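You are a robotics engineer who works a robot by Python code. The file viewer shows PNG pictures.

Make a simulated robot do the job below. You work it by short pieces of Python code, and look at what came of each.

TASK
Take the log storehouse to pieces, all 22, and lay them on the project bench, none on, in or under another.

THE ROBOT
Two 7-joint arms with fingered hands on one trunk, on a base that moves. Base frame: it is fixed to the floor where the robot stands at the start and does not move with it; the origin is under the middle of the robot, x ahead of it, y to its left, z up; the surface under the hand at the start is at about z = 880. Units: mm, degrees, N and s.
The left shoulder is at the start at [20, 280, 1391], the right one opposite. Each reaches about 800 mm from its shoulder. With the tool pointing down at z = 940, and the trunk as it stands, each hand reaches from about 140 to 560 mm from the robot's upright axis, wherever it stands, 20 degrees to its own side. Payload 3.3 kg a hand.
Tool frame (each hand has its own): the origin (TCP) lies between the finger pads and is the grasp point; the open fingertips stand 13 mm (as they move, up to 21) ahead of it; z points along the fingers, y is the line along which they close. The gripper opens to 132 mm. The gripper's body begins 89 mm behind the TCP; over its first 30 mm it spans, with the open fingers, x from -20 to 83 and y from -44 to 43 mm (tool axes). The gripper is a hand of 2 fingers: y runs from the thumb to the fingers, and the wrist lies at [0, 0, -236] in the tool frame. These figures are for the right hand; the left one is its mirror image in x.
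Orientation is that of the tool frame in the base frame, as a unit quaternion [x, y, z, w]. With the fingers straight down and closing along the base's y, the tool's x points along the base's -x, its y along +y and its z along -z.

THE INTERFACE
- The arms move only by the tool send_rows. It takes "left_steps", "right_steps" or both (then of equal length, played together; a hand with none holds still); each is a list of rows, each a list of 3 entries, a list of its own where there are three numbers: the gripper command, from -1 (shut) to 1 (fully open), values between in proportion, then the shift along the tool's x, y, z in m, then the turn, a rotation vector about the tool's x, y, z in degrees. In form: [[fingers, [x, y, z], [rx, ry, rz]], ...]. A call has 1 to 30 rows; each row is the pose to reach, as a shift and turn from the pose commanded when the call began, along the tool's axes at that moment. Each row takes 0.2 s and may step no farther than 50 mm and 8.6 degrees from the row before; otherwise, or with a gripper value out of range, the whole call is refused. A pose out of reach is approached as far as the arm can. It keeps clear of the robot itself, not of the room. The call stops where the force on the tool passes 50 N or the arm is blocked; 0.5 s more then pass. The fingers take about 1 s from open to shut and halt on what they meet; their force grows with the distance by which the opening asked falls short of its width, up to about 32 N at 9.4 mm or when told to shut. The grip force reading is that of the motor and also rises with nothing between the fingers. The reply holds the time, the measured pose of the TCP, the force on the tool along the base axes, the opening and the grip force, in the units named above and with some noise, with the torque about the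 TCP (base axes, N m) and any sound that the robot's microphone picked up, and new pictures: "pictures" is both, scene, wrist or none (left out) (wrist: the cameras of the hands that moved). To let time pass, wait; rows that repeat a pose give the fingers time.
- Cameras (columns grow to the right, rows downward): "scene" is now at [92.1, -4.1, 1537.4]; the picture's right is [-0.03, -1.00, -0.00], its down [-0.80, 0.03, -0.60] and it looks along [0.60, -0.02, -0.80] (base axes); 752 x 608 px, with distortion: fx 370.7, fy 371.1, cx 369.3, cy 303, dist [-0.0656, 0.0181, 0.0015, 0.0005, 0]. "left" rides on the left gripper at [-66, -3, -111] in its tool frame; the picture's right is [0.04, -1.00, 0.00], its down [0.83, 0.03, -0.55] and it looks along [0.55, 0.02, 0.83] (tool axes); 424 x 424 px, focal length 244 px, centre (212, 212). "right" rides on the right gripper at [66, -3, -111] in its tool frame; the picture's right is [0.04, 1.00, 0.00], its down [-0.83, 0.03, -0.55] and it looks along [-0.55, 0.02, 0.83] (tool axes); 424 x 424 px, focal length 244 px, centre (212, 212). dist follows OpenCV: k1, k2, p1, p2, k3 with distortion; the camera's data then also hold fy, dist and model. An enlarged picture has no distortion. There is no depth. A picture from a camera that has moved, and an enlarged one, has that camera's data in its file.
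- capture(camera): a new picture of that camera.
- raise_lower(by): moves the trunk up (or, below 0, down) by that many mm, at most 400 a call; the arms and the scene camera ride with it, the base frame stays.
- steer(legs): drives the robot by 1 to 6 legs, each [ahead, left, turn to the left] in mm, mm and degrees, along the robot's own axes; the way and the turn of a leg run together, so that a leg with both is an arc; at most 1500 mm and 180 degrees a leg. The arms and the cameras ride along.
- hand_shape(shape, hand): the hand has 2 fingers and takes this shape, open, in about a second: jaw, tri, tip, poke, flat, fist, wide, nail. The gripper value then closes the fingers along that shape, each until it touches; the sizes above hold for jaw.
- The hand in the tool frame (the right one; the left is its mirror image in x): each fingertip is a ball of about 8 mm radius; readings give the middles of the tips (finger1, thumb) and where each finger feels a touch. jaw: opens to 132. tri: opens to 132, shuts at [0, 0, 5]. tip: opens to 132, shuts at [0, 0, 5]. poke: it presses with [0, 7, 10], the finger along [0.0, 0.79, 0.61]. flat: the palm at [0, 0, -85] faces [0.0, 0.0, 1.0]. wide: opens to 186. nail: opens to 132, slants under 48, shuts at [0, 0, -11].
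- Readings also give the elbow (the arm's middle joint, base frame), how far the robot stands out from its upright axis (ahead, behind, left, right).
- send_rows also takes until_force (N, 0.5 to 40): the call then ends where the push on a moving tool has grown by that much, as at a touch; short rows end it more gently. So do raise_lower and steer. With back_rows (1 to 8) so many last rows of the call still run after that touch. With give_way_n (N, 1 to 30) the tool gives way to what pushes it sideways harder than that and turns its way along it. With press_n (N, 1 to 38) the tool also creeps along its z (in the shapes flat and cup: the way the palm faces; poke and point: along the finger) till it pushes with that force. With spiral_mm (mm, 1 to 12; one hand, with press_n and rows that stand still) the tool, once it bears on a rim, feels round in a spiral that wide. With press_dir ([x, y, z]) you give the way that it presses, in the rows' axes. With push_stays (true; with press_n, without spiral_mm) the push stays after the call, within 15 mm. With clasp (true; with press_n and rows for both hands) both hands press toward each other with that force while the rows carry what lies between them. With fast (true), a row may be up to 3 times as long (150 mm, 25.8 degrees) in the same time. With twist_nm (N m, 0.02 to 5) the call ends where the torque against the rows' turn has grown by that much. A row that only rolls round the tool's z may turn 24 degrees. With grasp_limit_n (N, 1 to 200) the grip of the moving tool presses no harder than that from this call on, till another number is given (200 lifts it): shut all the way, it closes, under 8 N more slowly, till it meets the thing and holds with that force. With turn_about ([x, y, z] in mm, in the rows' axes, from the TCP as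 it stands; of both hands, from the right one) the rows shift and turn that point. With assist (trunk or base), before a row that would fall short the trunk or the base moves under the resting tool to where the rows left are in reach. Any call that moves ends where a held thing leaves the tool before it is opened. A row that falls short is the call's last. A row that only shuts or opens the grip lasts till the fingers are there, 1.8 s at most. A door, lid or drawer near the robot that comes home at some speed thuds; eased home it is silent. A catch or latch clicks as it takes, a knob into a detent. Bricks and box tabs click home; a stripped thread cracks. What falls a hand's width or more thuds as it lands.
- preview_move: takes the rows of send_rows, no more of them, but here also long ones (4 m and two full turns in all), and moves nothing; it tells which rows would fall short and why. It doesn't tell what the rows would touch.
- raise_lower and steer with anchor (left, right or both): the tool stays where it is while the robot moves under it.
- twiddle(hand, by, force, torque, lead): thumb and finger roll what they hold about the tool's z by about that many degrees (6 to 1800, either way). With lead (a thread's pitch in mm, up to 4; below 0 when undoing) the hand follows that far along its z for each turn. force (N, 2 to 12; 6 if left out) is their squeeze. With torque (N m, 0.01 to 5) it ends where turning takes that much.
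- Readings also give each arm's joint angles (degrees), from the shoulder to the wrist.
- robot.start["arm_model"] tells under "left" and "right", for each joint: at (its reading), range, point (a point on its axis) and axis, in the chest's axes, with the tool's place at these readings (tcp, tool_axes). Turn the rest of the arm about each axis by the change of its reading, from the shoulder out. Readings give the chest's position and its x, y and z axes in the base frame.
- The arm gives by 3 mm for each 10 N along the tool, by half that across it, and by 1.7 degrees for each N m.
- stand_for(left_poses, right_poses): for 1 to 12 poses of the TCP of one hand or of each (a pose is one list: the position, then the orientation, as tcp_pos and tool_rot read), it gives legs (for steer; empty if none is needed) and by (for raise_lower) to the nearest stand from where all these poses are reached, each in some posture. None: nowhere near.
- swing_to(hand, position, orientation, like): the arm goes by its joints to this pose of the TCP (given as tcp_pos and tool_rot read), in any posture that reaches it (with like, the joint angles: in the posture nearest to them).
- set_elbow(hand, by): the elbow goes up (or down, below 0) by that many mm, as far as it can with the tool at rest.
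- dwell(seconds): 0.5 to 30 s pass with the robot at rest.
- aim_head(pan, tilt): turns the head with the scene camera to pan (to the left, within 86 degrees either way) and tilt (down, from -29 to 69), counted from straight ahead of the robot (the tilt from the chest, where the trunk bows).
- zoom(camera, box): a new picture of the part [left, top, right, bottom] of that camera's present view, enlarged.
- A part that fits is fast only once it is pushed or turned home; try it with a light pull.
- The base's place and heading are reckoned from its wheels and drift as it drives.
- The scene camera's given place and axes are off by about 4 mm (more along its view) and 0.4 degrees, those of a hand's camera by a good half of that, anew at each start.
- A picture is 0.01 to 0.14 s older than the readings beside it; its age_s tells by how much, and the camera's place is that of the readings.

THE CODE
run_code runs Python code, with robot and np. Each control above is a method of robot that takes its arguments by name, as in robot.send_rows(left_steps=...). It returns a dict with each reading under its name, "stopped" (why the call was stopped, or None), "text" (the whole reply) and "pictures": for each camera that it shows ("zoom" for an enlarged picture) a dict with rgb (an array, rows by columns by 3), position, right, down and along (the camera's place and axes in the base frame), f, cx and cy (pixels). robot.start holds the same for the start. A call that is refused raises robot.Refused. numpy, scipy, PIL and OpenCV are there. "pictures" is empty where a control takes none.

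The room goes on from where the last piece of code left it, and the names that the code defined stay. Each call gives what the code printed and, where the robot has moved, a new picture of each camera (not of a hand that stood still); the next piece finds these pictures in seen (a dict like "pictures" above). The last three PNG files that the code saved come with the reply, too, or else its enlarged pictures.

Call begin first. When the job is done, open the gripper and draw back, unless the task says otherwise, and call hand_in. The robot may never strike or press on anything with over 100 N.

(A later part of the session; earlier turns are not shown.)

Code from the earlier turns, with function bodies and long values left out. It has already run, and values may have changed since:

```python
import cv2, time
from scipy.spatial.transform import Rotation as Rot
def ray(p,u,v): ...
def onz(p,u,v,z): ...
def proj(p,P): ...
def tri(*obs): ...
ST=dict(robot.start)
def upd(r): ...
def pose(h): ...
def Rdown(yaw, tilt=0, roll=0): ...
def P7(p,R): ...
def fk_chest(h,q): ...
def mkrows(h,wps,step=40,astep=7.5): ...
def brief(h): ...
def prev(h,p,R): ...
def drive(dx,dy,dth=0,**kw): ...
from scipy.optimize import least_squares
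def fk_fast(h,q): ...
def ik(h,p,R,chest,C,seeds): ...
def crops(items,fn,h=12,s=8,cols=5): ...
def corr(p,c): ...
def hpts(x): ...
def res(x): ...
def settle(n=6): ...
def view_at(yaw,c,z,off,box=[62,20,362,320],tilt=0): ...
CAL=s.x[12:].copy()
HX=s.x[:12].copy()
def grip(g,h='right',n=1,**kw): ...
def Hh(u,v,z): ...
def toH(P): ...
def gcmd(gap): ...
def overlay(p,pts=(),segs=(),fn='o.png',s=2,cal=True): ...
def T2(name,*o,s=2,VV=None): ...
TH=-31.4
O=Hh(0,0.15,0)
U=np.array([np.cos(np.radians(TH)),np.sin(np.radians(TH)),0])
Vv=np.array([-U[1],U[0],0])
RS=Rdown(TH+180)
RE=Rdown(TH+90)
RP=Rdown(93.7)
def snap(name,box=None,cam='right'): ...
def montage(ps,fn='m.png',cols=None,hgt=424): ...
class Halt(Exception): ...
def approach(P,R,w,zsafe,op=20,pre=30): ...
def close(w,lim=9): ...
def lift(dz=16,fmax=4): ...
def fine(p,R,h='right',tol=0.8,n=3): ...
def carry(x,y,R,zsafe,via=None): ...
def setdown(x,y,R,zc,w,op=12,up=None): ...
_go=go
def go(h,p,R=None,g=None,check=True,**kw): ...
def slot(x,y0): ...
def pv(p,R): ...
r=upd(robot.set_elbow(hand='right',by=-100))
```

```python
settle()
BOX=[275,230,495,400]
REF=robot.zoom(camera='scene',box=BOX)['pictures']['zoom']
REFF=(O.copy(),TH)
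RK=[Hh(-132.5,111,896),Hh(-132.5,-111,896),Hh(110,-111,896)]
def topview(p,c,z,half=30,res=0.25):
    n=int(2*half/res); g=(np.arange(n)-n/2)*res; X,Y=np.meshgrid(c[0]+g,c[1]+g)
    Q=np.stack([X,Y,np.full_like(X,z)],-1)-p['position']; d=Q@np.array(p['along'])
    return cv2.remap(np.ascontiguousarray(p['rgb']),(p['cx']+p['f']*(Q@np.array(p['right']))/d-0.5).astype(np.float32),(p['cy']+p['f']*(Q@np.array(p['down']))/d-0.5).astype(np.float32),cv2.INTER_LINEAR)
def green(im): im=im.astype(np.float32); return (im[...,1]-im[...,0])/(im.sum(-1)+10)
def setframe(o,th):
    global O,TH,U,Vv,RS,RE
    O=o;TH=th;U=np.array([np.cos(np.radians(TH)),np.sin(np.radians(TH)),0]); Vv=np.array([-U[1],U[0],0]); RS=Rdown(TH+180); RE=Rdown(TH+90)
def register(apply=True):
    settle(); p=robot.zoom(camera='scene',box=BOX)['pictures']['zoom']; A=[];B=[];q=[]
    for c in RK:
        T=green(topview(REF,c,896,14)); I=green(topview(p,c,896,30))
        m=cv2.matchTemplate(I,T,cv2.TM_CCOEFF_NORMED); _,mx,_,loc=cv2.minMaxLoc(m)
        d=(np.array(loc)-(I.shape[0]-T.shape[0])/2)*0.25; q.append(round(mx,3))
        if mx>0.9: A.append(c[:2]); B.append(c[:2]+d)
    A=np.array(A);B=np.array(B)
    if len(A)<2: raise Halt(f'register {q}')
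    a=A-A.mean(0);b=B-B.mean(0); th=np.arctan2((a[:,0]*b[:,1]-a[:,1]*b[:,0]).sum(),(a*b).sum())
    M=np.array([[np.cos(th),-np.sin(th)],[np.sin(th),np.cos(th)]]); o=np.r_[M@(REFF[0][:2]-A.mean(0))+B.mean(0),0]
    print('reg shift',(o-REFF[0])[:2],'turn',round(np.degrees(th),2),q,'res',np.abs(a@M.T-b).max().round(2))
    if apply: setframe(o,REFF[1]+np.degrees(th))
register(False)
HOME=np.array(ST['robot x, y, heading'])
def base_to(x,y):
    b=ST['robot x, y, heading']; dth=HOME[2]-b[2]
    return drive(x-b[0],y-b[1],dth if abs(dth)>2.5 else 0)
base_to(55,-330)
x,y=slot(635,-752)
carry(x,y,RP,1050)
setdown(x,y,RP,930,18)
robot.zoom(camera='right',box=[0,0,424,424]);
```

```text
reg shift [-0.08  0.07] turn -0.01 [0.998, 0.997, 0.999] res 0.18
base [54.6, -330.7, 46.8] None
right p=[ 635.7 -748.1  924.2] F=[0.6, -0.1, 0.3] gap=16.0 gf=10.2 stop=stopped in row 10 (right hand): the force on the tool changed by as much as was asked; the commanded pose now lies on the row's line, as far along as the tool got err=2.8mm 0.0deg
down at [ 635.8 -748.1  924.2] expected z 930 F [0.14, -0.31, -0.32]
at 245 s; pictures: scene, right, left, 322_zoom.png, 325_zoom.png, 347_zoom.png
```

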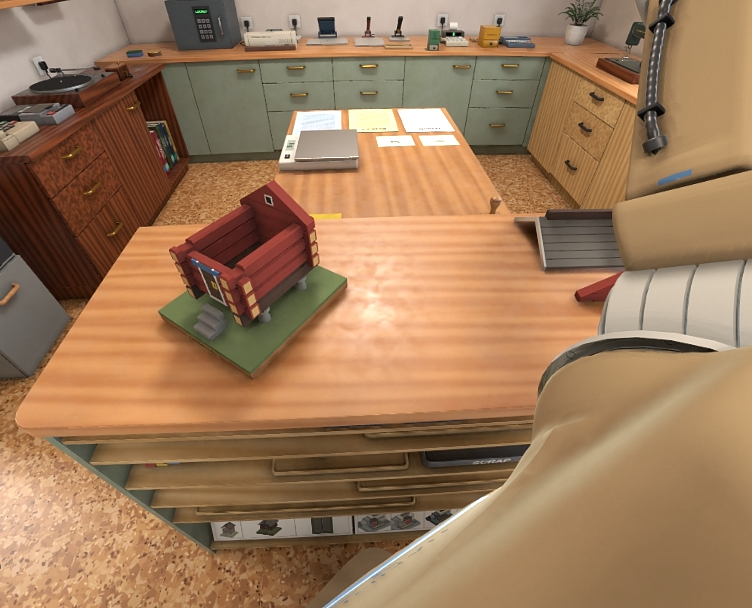

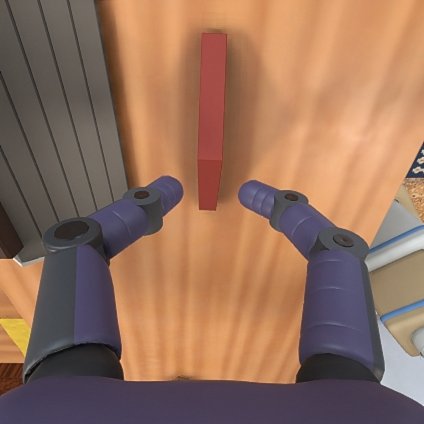

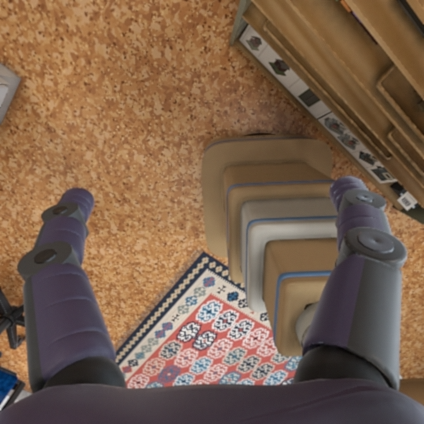

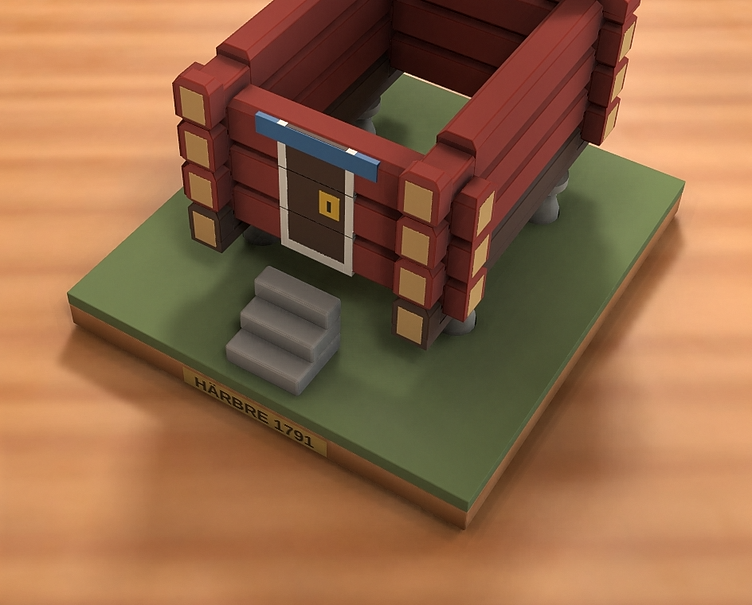

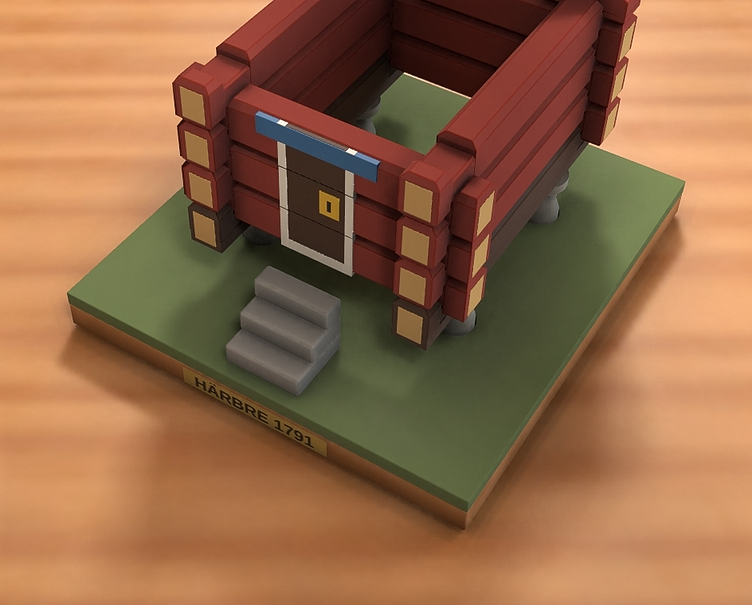

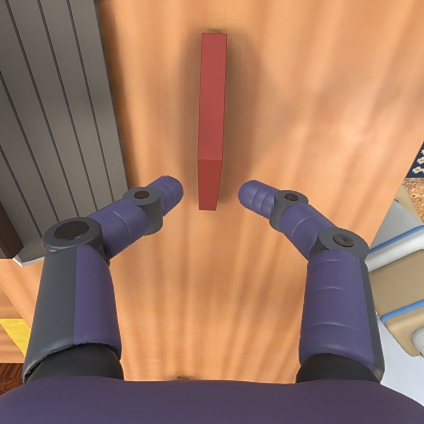

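```python
def home():
    p,R=pose('right')
    if p[2]<1110: go('right',[p[0],p[1],1120],R,quiet=True,step=25)
    base_to(HOME[0],HOME[1])
    p,R=pose('right')
    go('right',(620,-370,1120),R,quiet=True,step=25)
    register()
home()
approach(Hh(71.2,0,1055),RE,18,1110)
a=snap('a')
close(18,10); lift(16)
b=snap('b'); c=snap('c',[300,150,510,360],'scene')
montage([a,b,c])
```

```text
base [43.5, -95.6, 46.8] None
reg shift [1.39 1.42] turn 0.31 [0.998, 0.997, 0.999] res 0.13
right p=[ 679.2 -147.1 1116.1] F=[0.0, -0.9, 0.0] gap=35.4 gf=0.0 stop=None err=6.3mm 0.3deg
at [  70.74    1.77 1054.4 ] want [  71.2   -0.  1055. ] gap 35.4
closed gap 13.5 gf 9.9 tips [[0.8, 16.6, 5.6], [-0.1, -13.8, 5.6]] F [-0.26, -0.21, -0.24]
lifted F [-0.4, -0.01, -0.68] gap 13.5
at 275 s; pictures: scene, right, left, m.png
```

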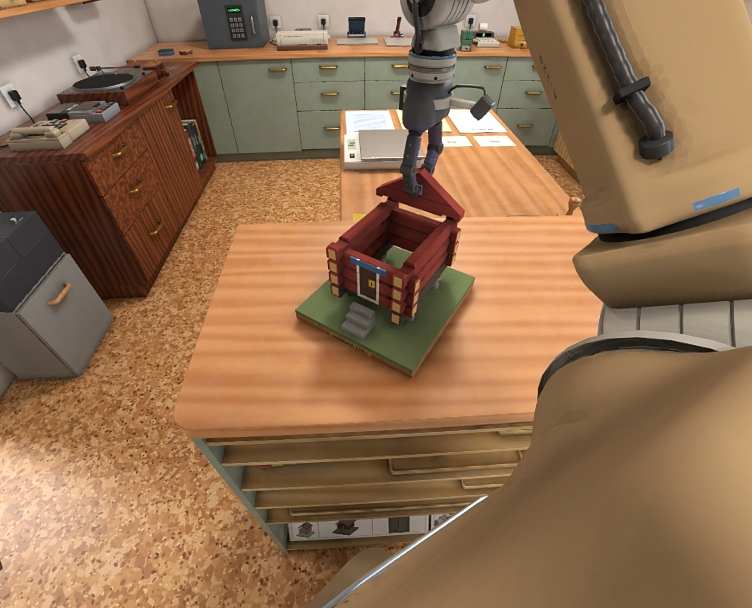

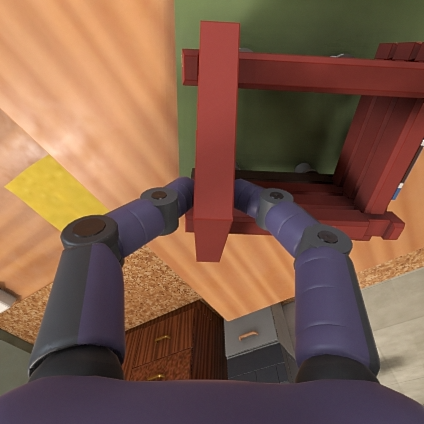

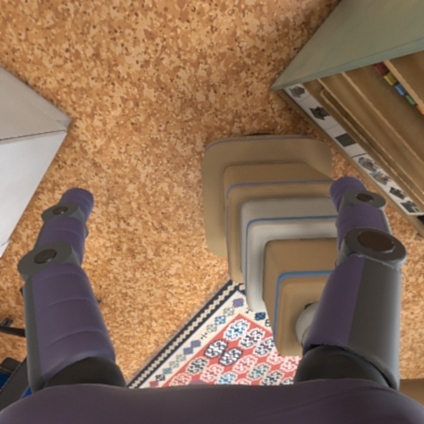

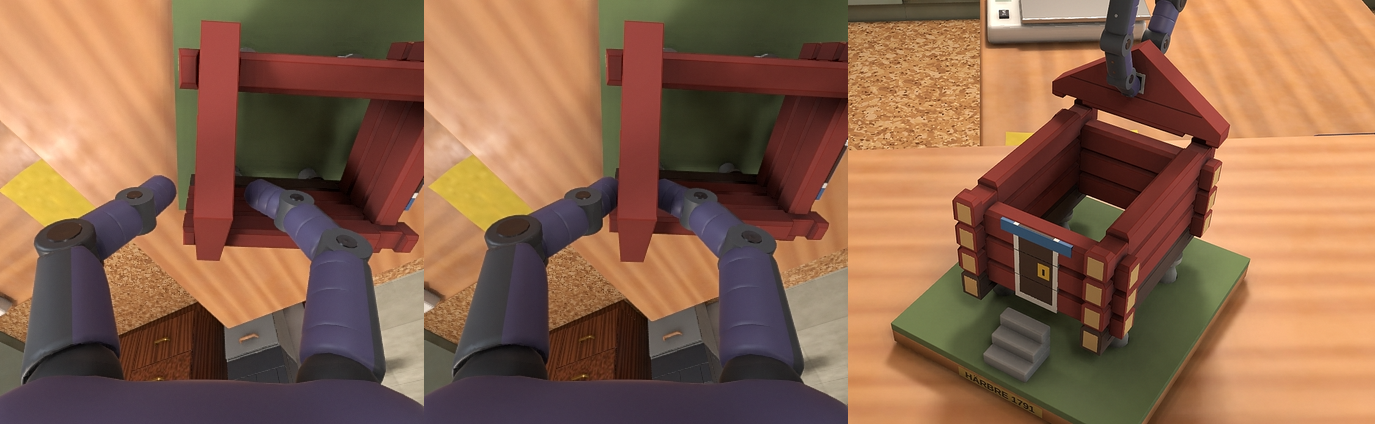

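```python
carry(620,-350,RP,1120)
base_to(55,-330)
x,y=slot(565,-752)
carry(x,y,RP,1050)
setdown(x,y,RP,920,18)
d=snap('d')
home()
grip(1)
W=[view_at(TH+90,O,1080,70,box=[62,10,362,310]),view_at(TH+180,O,1080,70,box=[62,10,362,310])]
montage([d],'m.png')
for i,p in enumerate(W): overlay(p,[Hh(u,v,896) for u in(-132.5,110) for v in(-111,111)],fn=f'o{i}.png')
```

```text
base [52.7, -334.3, 47.6] None
right p=[ 564.5 -754.   919.5] F=[-0.8, -1.1, -0.4] gap=13.3 gf=10.2 stop=stopped in row 9 (right hand): the force on the tool changed by as much as was asked; the commanded pose now lies on the row's line, as far along as the tool got err=7.5mm 0.4deg
down at [ 564.6 -753.8  919.5] expected z 920 F [-0.04, -0.47, -0.29]
base [48.1, -100.4, 47.6] None
reg shift [0.28 5.8 ] turn 0.65 [0.998, 0.997, 0.999] res 0.11
1 [ 578.9 -164.  1080.9]
1 [ 678.4 -139.7 1078.8]
at 314 s; pictures: scene, right, m.png, o0.png, o1.png
```

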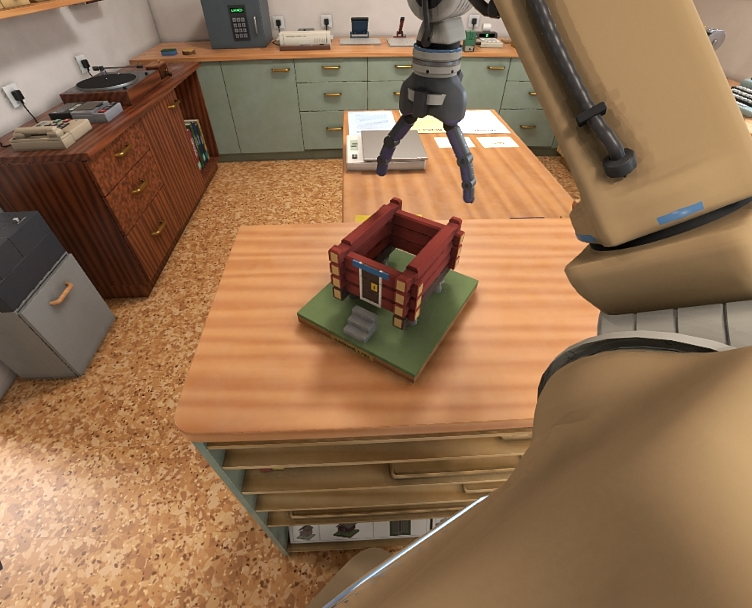

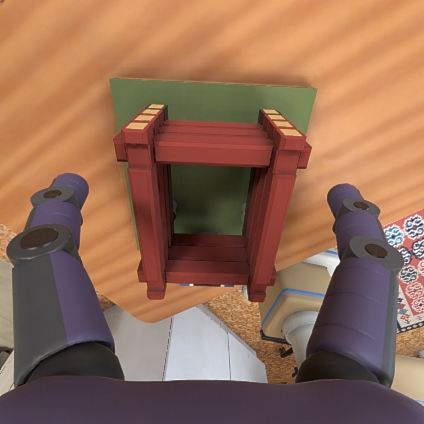

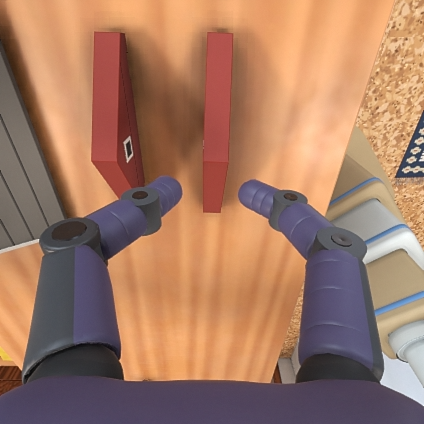

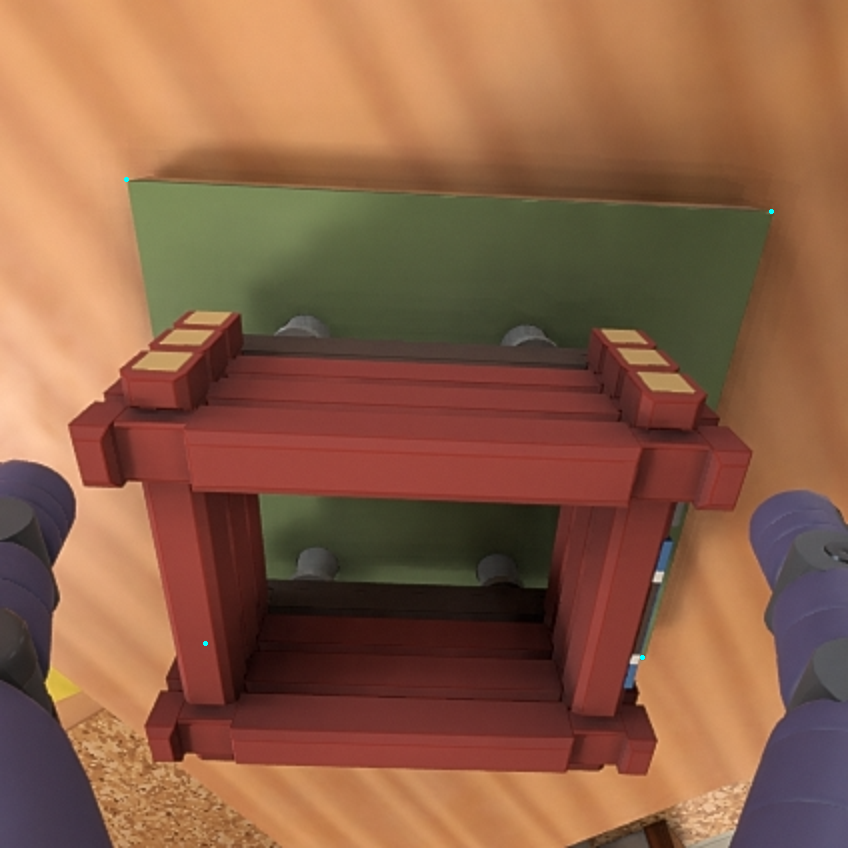

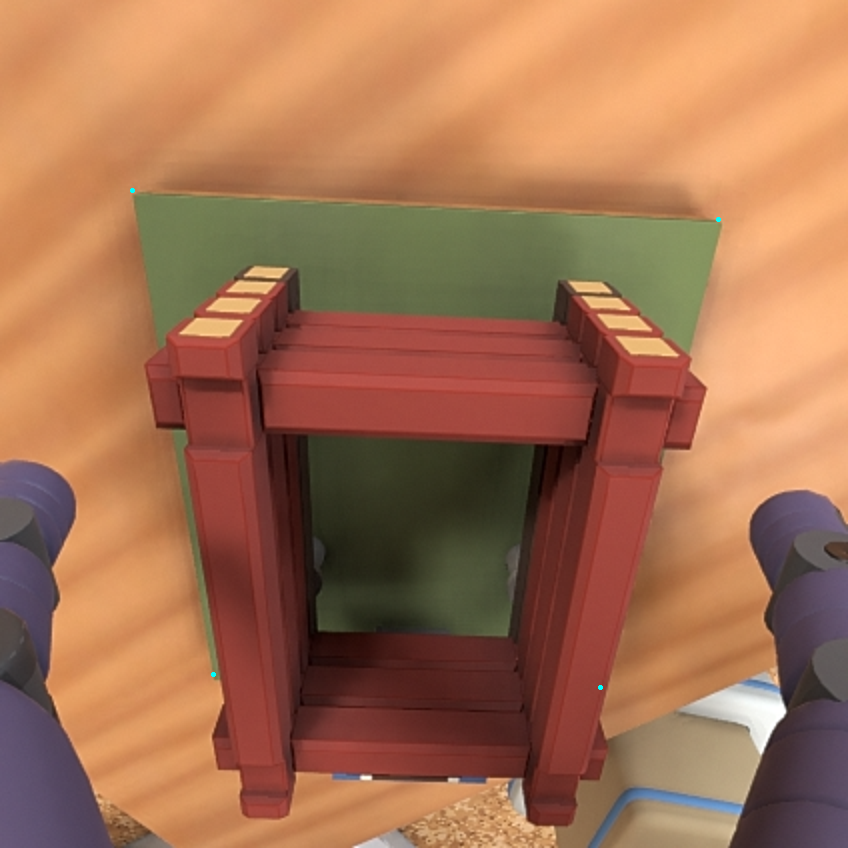

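```python
Wc=[corr(p,CAL) for p in W]
sideL=[(211,327),(232,305),(251,287),(267,272)]; sideR=[(646,346),(624,323),(605,304),(589,288)]
endB=[(161,361),(187,338),(211,318)]; endF=[(665,383),(643,358),(623,337)]
def rr(x):
    L,vs,z0,pt,E,ue,du,dv=x;o=[]
    for k in range(4):
        o+=list(proj(Wc[1],Hh(L+du,vs+dv,z0-k*pt))*2-sideL[k]); o+=list(proj(Wc[1],Hh(L+du,-vs+dv,z0-k*pt))*2-sideR[k])
    for k in range(3):
        o+=list(proj(Wc[0],Hh(ue+du,-E+dv,z0-(k+.5)*pt))*2-endB[k]); o+=list(proj(Wc[0],Hh(-ue+du,-E+dv,z0-(k+.5)*pt))*2-endF[k])
    o+=[(ue-71.2)*5,(E-76)*1]
    return np.array(o)
s=least_squares(rr,[92,55,1015,22,76,71,0,0]); print(s.x,s.fun)
T2('RB top',(0,72,427),(1,685,362)); T2('RF',(0,750,455),(1,574,818)); T2('LB in',(0,148,727),(1,240,343)); T2('LF',(0,655,741),(1,289,812))
T2('blue end R',(0,668,540),(1,486,780)); T2('blue end L',(0,631,688),(1,333,776))
```

```text
[  90.38   56.28 1008.12   24.66   74.51   71.15    0.46   -0.75] [-0.41  0.46  0.13  0.98  0.94  0.09 -0.63 -0.11  0.07 -0.06 -0.14 -0.71 -0.94 -0.08  0.5  -0.96  1.71  0.61  0.54  0.12  0.57 -0.32 -0.59 -0.41 -2.94 -0.04
  0.27 -0.53 -0.27 -1.49]
RB top [  90.14  -64.15 1018.02] [0.1, 0.1]
RF [ -88.16  -65.16 1019.48] [0.9, 0.9]
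LB in [  89.87   46.1  1018.39] [0.4, 0.4]
LF [ -88.93   45.41 1019.12] [0.1, 0.1]
blue end R [ -78.19  -31.17 1009.33] [0.3, 0.3]
blue end L [ -79.3    29.29 1009.33] [0.3, 0.3]
at 314 s; pictures: none, as the robot has not moved
```

```python
grip(-1,grasp_limit_n=10); grip(-1); print(ST['right_fingertips'])
def touch(P,R,dz=25):
    P=np.array(P,float)
    go('right',P,R,quiet=True,step=15); fine(P,R,n=2)
    r=go('right',P-[0,0,dz],R,step=1.5,until_force=1.5,quiet=True)
    r=upd(robot.dwell(seconds=0.8)); print('touch',toH(pose('right')[0]),r['right_mean force'],r['right_fingertips'])
    go('right',P,R,quiet=True,step=8)
go('right',Hh(0,-56,1080),RS,quiet=True)
touch(Hh(0,-56,1050),RS)
go('right',Hh(0,-56,1080),RS,quiet=True)
go('right',Hh(0,-105,1080),RE,quiet=True)
go('right',Hh(0,-150,1080),RE,quiet=True)
touch(Hh(0,-150,910),RE,28)
go('right',Hh(0,-150,935),RE,quiet=True,step=10)
touch(Hh(0,-101,930),RE,28)
e=snap('e'); go('right',Hh(0,-140,940),RE,quiet=True,step=10); go('right',Hh(0,-140,1080),RE,quiet=True,step=20)
montage([e])
```

```text
[[-0.1, 3.8, 5.3], [0.5, -34.0, 5.1]]
right p=[ 587.4 -151.7 1039.4] F=[-0.2, 0.8, 0.8] gap=0.2 gf=9.9 stop=stopped in row 9 (right hand): the force on the tool changed by as much as was asked; the commanded pose now lies on the row's line, as far along as the tool got err=14.5mm 0.3deg
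touch [  -0.49  -54.51 1039.4 ] [-0.07, -0.2, 0.73] [[0.8, 4.4, 5.5], [-0.5, -7.9, 5.2]]
right p=[ 537.9 -231.9  894.4] F=[0.2, 0.2, 1.2] gap=0.2 gf=9.9 stop=stopped in row 13 (right hand): the force on the tool changed by as much as was asked; the commanded pose now lies on the row's line, as far along as the tool got err=12.6mm 0.2deg
touch [  -1.94 -148.7   894.4 ] [-0.41, 0.08, 1.61] [[0.8, 4.4, 5.5], [-0.5, -7.9, 5.2]]
right p=[ 564.9 -190.9  917.9] F=[0.5, -0.1, 1.7] gap=0.2 gf=9.6 stop=stopped in row 10 (right hand): the force on the tool changed by as much as was asked; the commanded pose now lies on the row's line, as far along as the tool got err=15.9mm 0.1deg
touch [ -0.07 -99.41 917.9 ] [-0.28, -0.2, 0.96] [[0.8, 4.4, 5.5], [-0.5, -7.9, 5.2]]
at 364 s; pictures: scene, right, m.png
```

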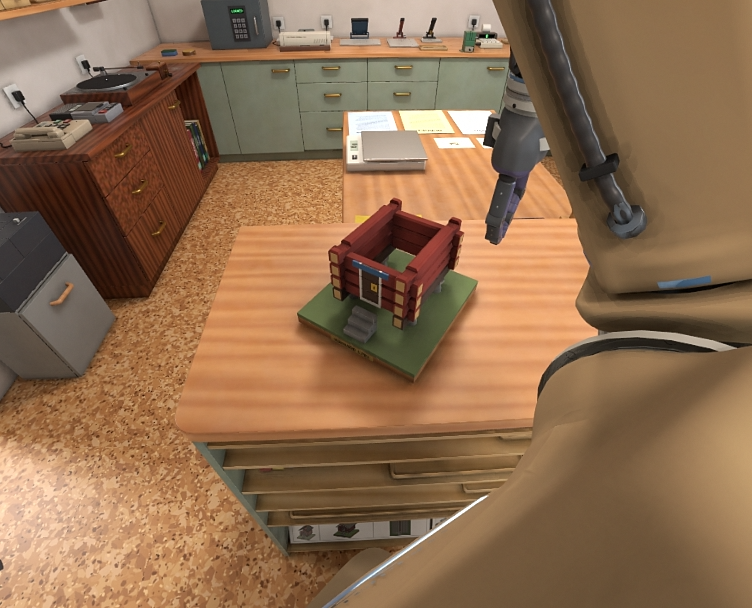

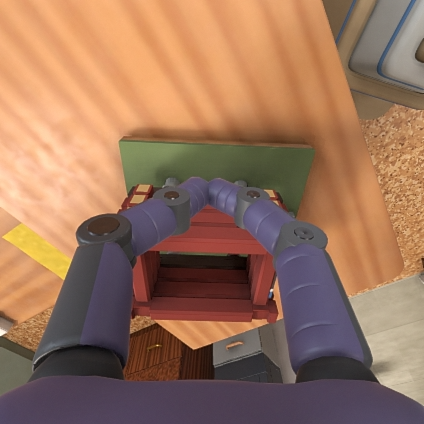

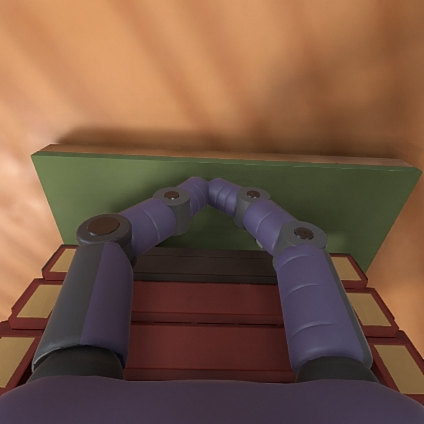

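```python
def res2(x): return np.r_[res(x),(x[10]-904.4)/0.3]
s=least_squares(res2,np.r_[HX,CAL],loss='soft_l1'); print(s.x, np.std(s.fun[:-7])*0.6)
CAL=s.x[12:].copy(); HX2=s.x[:12].copy()
Wc=[corr(p,CAL) for p in W]
def rr(x):
    L,vs,z0,pt,E,ue,du,dv=x;o=[]
    for k in range(4):
        o+=list(proj(Wc[1],Hh(L+du,vs+dv,z0-k*pt))*2-sideL[k]); o+=list(proj(Wc[1],Hh(L+du,-vs+dv,z0-k*pt))*2-sideR[k])
    for k in range(3):
        o+=list(proj(Wc[0],Hh(ue+du,-E+dv,z0-(k+.5)*pt))*2-endB[k]); o+=list(proj(Wc[0],Hh(-ue+du,-E+dv,z0-(k+.5)*pt))*2-endF[k])
    o+=[(z0+pt/2-1026.3)*5]
    return np.array(o)
s=least_squares(rr,[92,55,1015,22,76,71,0,0]); print(s.x,s.fun)
T2('RB top',(0,72,427),(1,685,362)); T2('RF',(0,750,455),(1,574,818)); T2('LB in',(0,148,727),(1,240,343)); T2('LF',(0,655,741),(1,289,812))
T2('gBR',(0,127,182),(1,720,221));
```

```text
[ 615.31 -110.92  -31.84  101.11   88.36 1024.13 1081.82 -131.5   107.98  109.35  904.37   -0.27    0.78    0.24   -1.88   -0.21    0.17   -0.08] 0.6405472501676247
[  89.64   55.06 1014.26   24.07   74.05   69.58    0.45   -0.73] [-0.26  0.52  0.1   1.1   1.    0.08 -0.58 -0.05  0.08 -0.13 -0.04 -0.71 -0.96 -0.21  0.64 -1.02  1.85  0.69  0.39  0.26  0.62 -0.29 -0.66 -0.32 -2.95 -0.07
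  0.27 -0.49  0.  ]
RB top [  89.01  -63.32 1022.47] [0.2, 0.2]
RF [ -86.99  -64.38 1024.11] [0.8, 0.8]
LB in [  88.74   45.51 1022.96] [0.4, 0.4]
LF [ -87.82   44.8  1023.74] [0.1, 0.1]
gBR [ 107.95 -109.1   904.05] [0.4, 0.4]
at 364 s; pictures: none, as the robot has not moved
```

```python
def SL(side,k): return Hh(0.4,side*55-0.6,1014.2-24*k+9)
def EL(side,k): return Hh(side*69.6+0.4,-0.6,1002.2-24*k+9)
SB=[300,170,510,380]
approach(SL(-1,0),RS,18,1080,op=18)
a=snap('a')
close(18,9); lift(16)
b=snap('b'); c=snap('c',SB,'scene')
montage([a,b,c])
```

```text
at [   0.09  -56.85 1022.3 ] want [   0.4  -55.6 1023.2] gap 35.8
closed gap 13.1 gf 9.0 tips [[0.9, 15.5, 5.5], [-0.1, -15.0, 5.4]] F [0.38, 1.03, 0.44]
lifted F [-0.15, 0.1, -0.18] gap 13.0
at 388 s; pictures: scene, right, m.png
```

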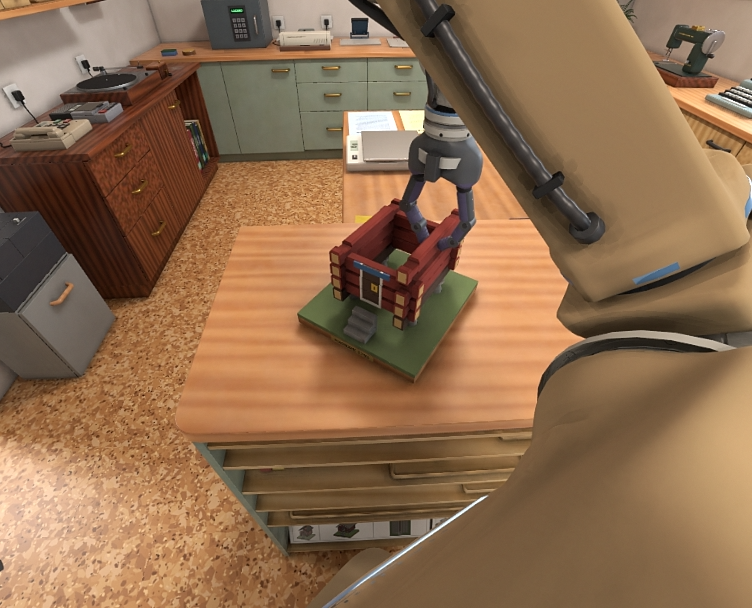

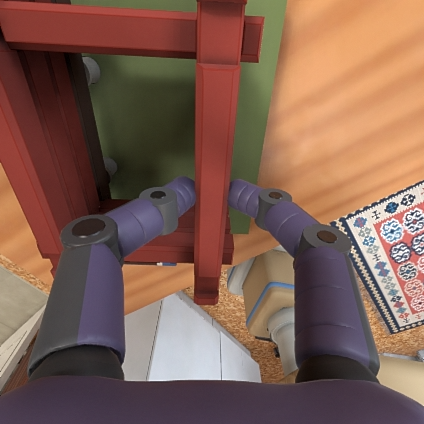

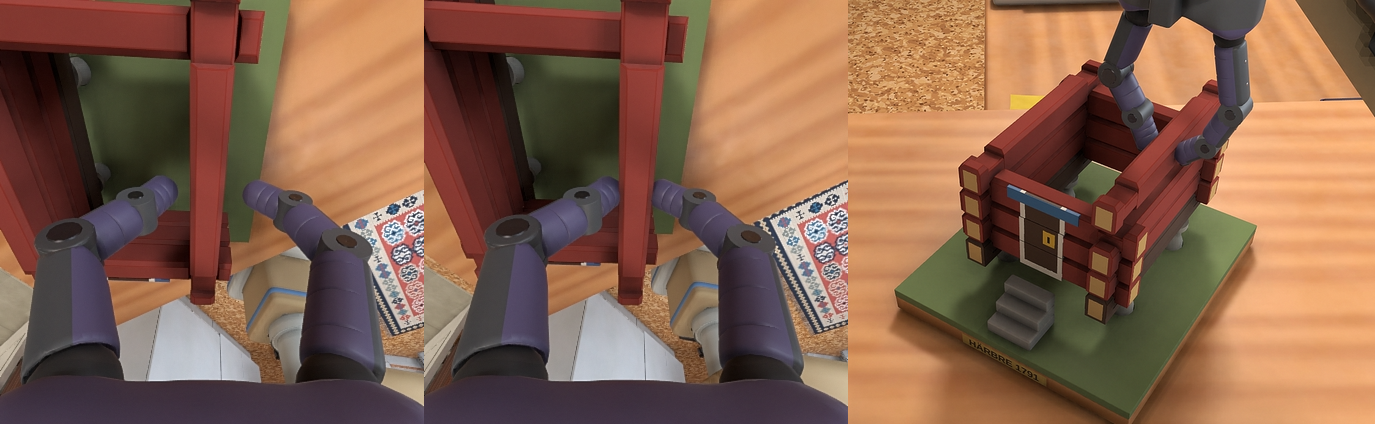

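```python
def Bf(x,y):
    d=Rot.from_euler('z',TH-REFF[1],degrees=True).apply([x-REFF[0][0],y-REFF[0][1],0]); return O[0]+d[0],O[1]+d[1]
def RPf(a=93.7): return Rdown(a+TH-REFF[1])
def put(xy,zc,w=18,zsafe=1075,a=93.7,op=10):
    x,y=Bf(*xy); R=RPf(a)
    carry(x,y,R,zsafe); setdown(x,y,R,zc,w,op=op,up=80); return snap('d')
def take(P,R,w=18,zsafe=1075,lim=9,op=18):
    approach(P,R,w,zsafe,op=op); a=snap('a'); 
    try:
        close(w,lim); lift(16)
    finally:
        b=snap('b'); c=snap('c',SB,'scene'); IM.extend([a,b,c]); montage(IM,cols=4)
IM=[]
IM.append(put(slot(765,-378),901))
take(SL(1,0),RS)
```

```text
right p=[ 768.8 -359.7  900.2] F=[-0.2, 0.9, -0.3] gap=13.7 gf=8.5 stop=stopped in row 9 (right hand): the force on the tool changed by as much as was asked; the commanded pose now lies on the row's line, as far along as the tool got err=7.2mm 0.3deg
down at [ 768.8 -359.7  900.2] expected z 901 F [-0.15, 0.24, 0.43]
right p=[ 644.8  -62.5 1073.4] F=[0.6, -0.4, 0.2] gap=35.7 gf=0.1 stop=None err=4.5mm 0.5deg
at [   0.25   54.95 1023.4 ] want [   0.4   54.4 1023.2] gap 35.7
closed gap 14.7 gf 9.0 tips [[-0.8, 14.2, 5.3], [-0.1, -15.3, 4.2]] F [0.2, -0.32, 0.43]
lifted F [-0.11, -0.16, -0.38] gap 14.7
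at 428 s; pictures: scene, right, m.png
```

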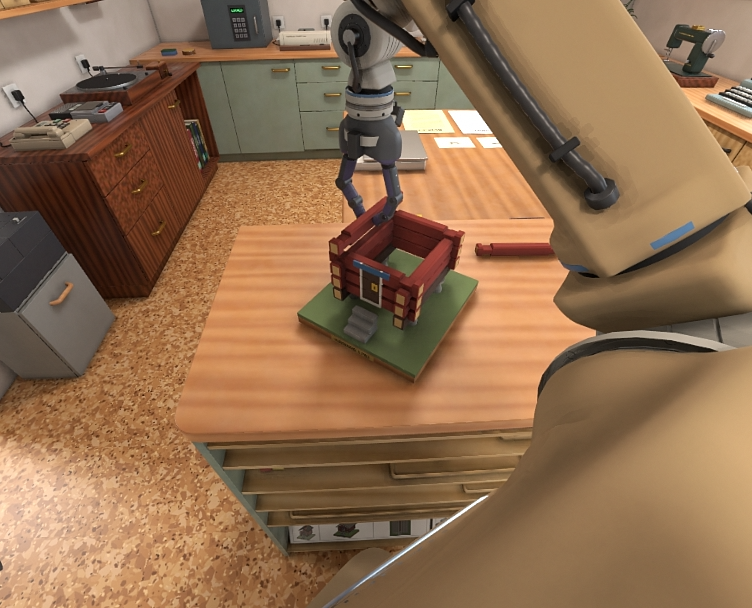

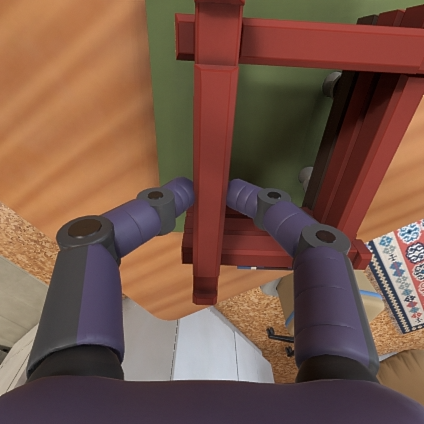

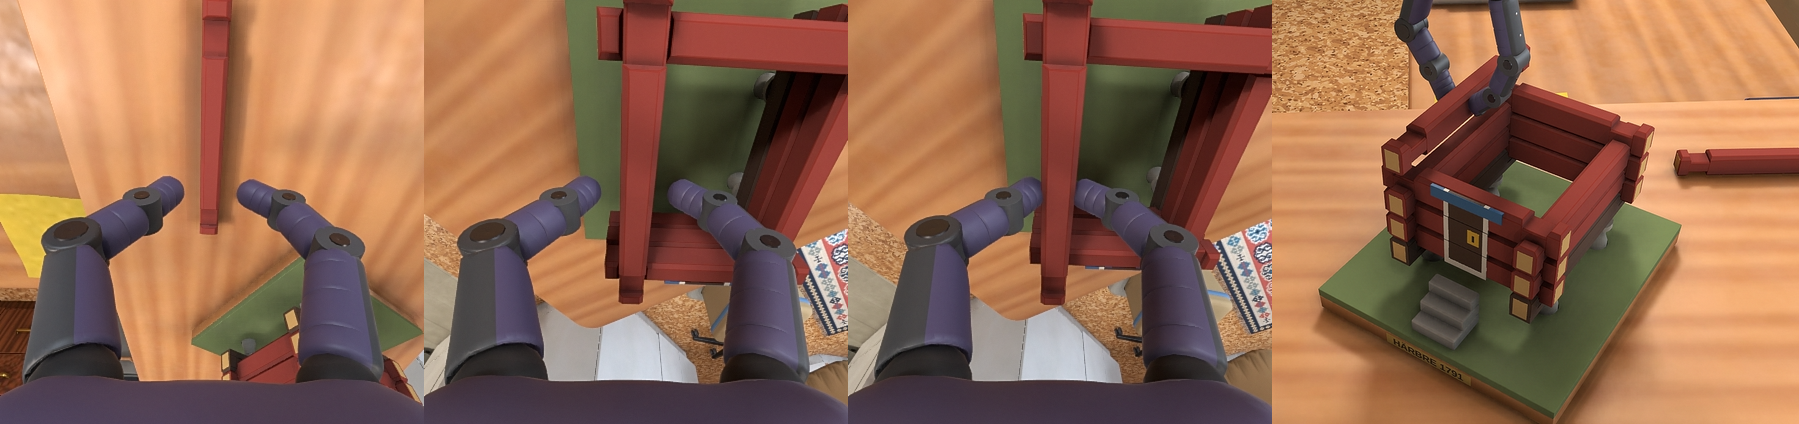

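```python
IM=[]
IM.append(put(slot(710,-378),901))
take(EL(1,0),RE)
IM.append(put(slot(680,-560),901))
go('right',(*Bf(600,-400),1075),RPf(),quiet=True)
go('right',Hh(-45,0,1050),RS,quiet=True); settle()
IM.append(snap('e',[132,90,292,250]))
go('right',Hh(-78,-35,1050),RE,quiet=True); settle()
IM.append(snap('e',[152,110,272,230]))
IM.append(snap('e',[345,245,409,309],'scene'))
montage(IM,cols=4)
```

```text
right p=[ 713.  -364.5  899.7] F=[0.3, -0.1, 0.1] gap=13.9 gf=9.1 stop=stopped in row 8 (right hand): the force on the tool changed by as much as was asked; the commanded pose now lies on the row's line, as far along as the tool got err=6.7mm 0.4deg
down at [ 713.  -364.5  899.7] expected z 901 F [-0.14, -0.18, 0.38]
right p=[ 678.5 -140.4 1040.4] F=[0.4, -0.4, 0.1] gap=36.1 gf=0.0 stop=None err=4.1mm 0.3deg
at [  70.05   -0.57 1011.5 ] want [  70.    -0.6 1011.2] gap 36.1
closed gap 14.2 gf 8.6 tips [[-0.8, 13.6, 4.7], [0.8, -15.0, 4.2]] F [-0.28, -0.1, 0.06]
lifted F [-0.17, 0.06, -0.39] gap 14.1
right p=[ 683.9 -549.8  901. ] F=[-1.1, 0.5, -0.6] gap=13.8 gf=9.1 stop=stopped in row 8 (right hand): the force on the tool changed by as much as was asked; the commanded pose now lies on the row's line, as far along as the tool got err=8.3mm 0.3deg
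down at [ 685.8 -548.9  901.7] expected z 901 F [-0.14, 0.25, 0.25]
at 502 s; pictures: scene, right, m.png
```

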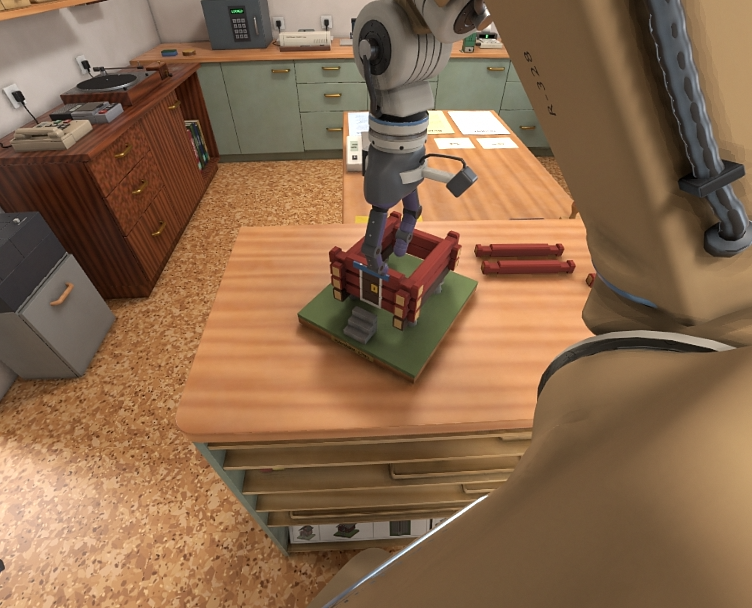

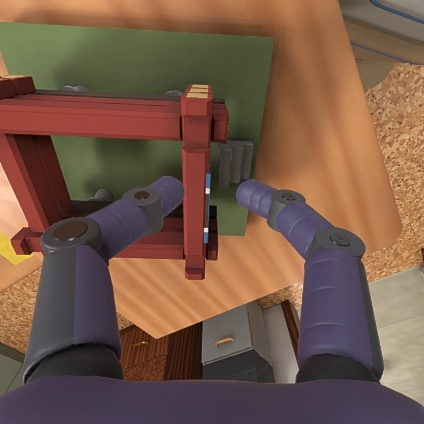

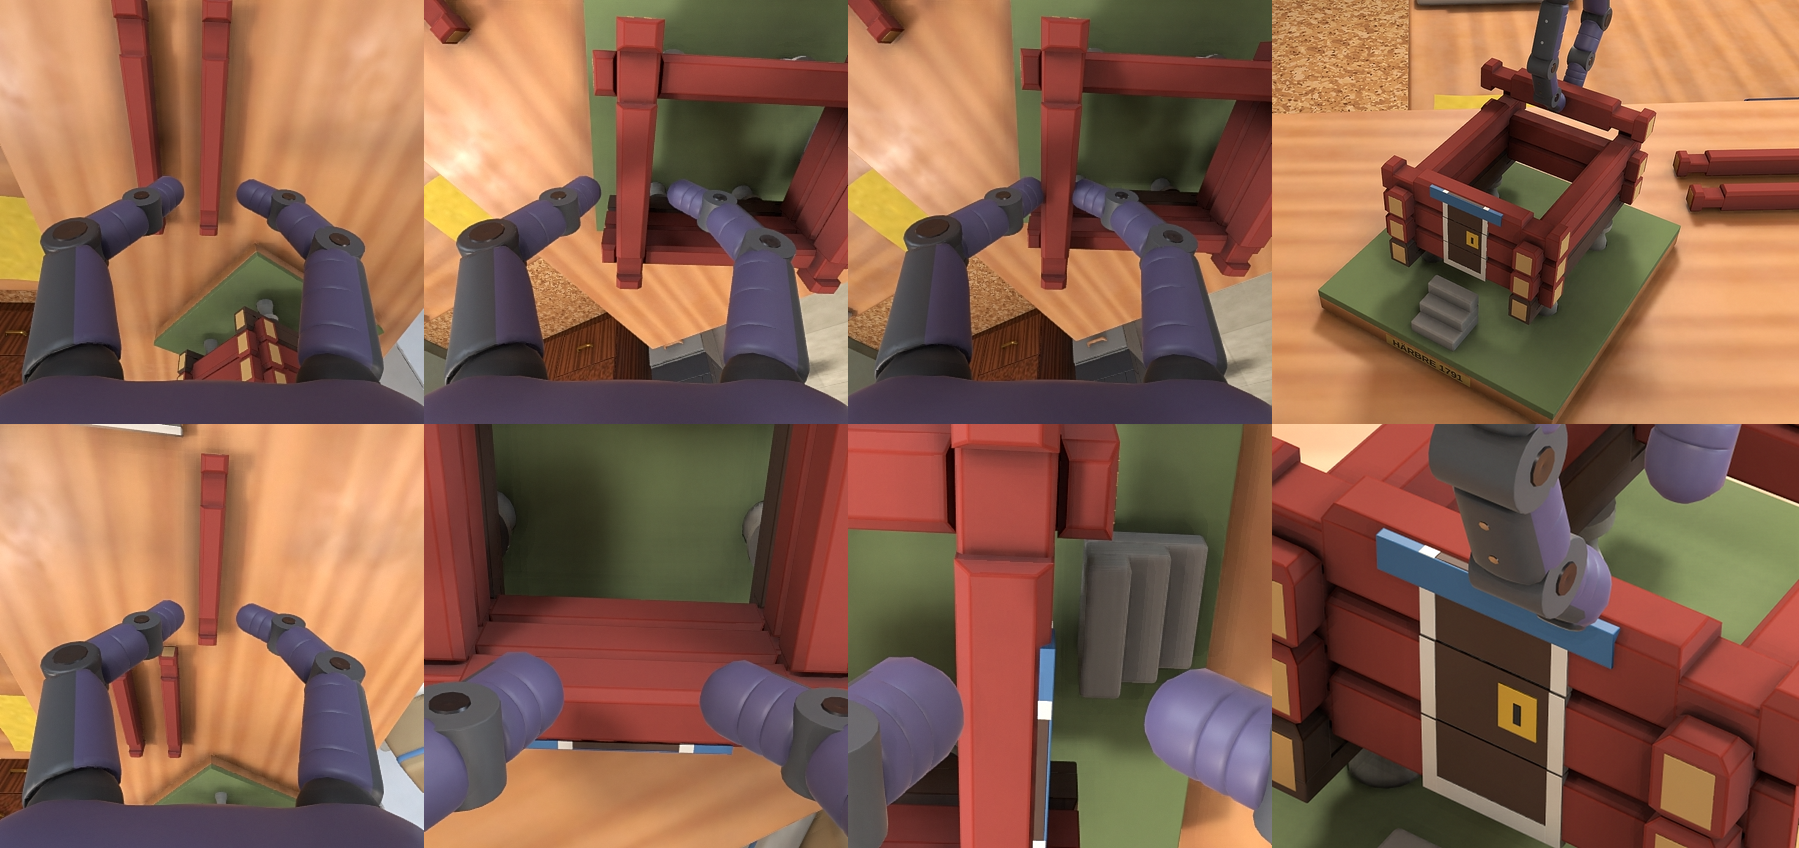

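```python
IM=[]
take(EL(-1,0),RE,zsafe=1060)
IM.append(put(slot(625,-560),901,zsafe=1060))
take(SL(-1,1),RS,zsafe=1055)
IM.append(put(slot(655,-381),901,zsafe=1055))
take(SL(1,1),RS,zsafe=1055)
IM.append(put(slot(600,-381),901,zsafe=1055))
montage(IM,cols=4,hgt=360)
```

```text
at [ -68.9    -0.73 1011.1 ] want [ -69.2   -0.6 1011.2] gap 36.6
closed gap 15.7 gf 8.6 tips [[0.4, 13.3, 4.4], [-0.4, -15.5, 4.0]] F [-0.78, 0.13, -0.29]
lifted F [-0.11, 0.14, -0.19] gap 15.8
right p=[ 630.8 -552.2  900. ] F=[-1.2, 1.1, -0.2] gap=16.0 gf=9.0 stop=stopped in row 9 (right hand): the force on the tool changed by as much as was asked; the commanded pose now lies on the row's line, as far along as the tool got err=7.0mm 0.4deg
down at [ 630.2 -553.1  900.5] expected z 901 F [0.07, -0.01, -0.32]
at [  2.2  -54.54 999.6 ] want [  0.4 -55.6 999.2] gap 35.5
closed gap 14.7 gf 9.1 tips [[-1.5, 15.3, 5.1], [0.0, -15.1, 3.0]] F [0.29, -0.2, -0.4]
lifted F [-0.12, -0.08, -0.3] gap 14.6
right p=[ 658.9 -369.9  900.2] F=[1.1, -0.7, -0.4] gap=14.5 gf=9.1 stop=stopped in row 9 (right hand): the force on the tool changed by as much as was asked; the commanded pose now lies on the row's line, as far along as the tool got err=7.3mm 0.2deg
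down at [ 658.8 -369.8  900.2] expected z 901 F [-0.07, -0.01, -0.09]
at [ -0.56  54.36 999.8 ] want [  0.4  54.4 999.2] gap 35.4
closed gap 14.9 gf 9.1 tips [[0.6, 14.8, 5.2], [0.6, -14.7, 4.4]] F [-0.07, -0.16, 0.18]
lifted F [-0.21, -0.22, -0.47] gap 14.9
right p=[ 604.4 -373.7  899.2] F=[-0.2, 0.6, -0.3] gap=14.9 gf=9.6 stop=stopped in row 7 (right hand): the force on the tool changed by as much as was asked; the commanded pose now lies on the row's line, as far along as the tool got err=6.5mm 0.2deg
down at [ 604.3 -373.7  899.2] expected z 901 F [-0.2, 0.08, 0.59]
at 637 s; pictures: scene, right, m.png
```

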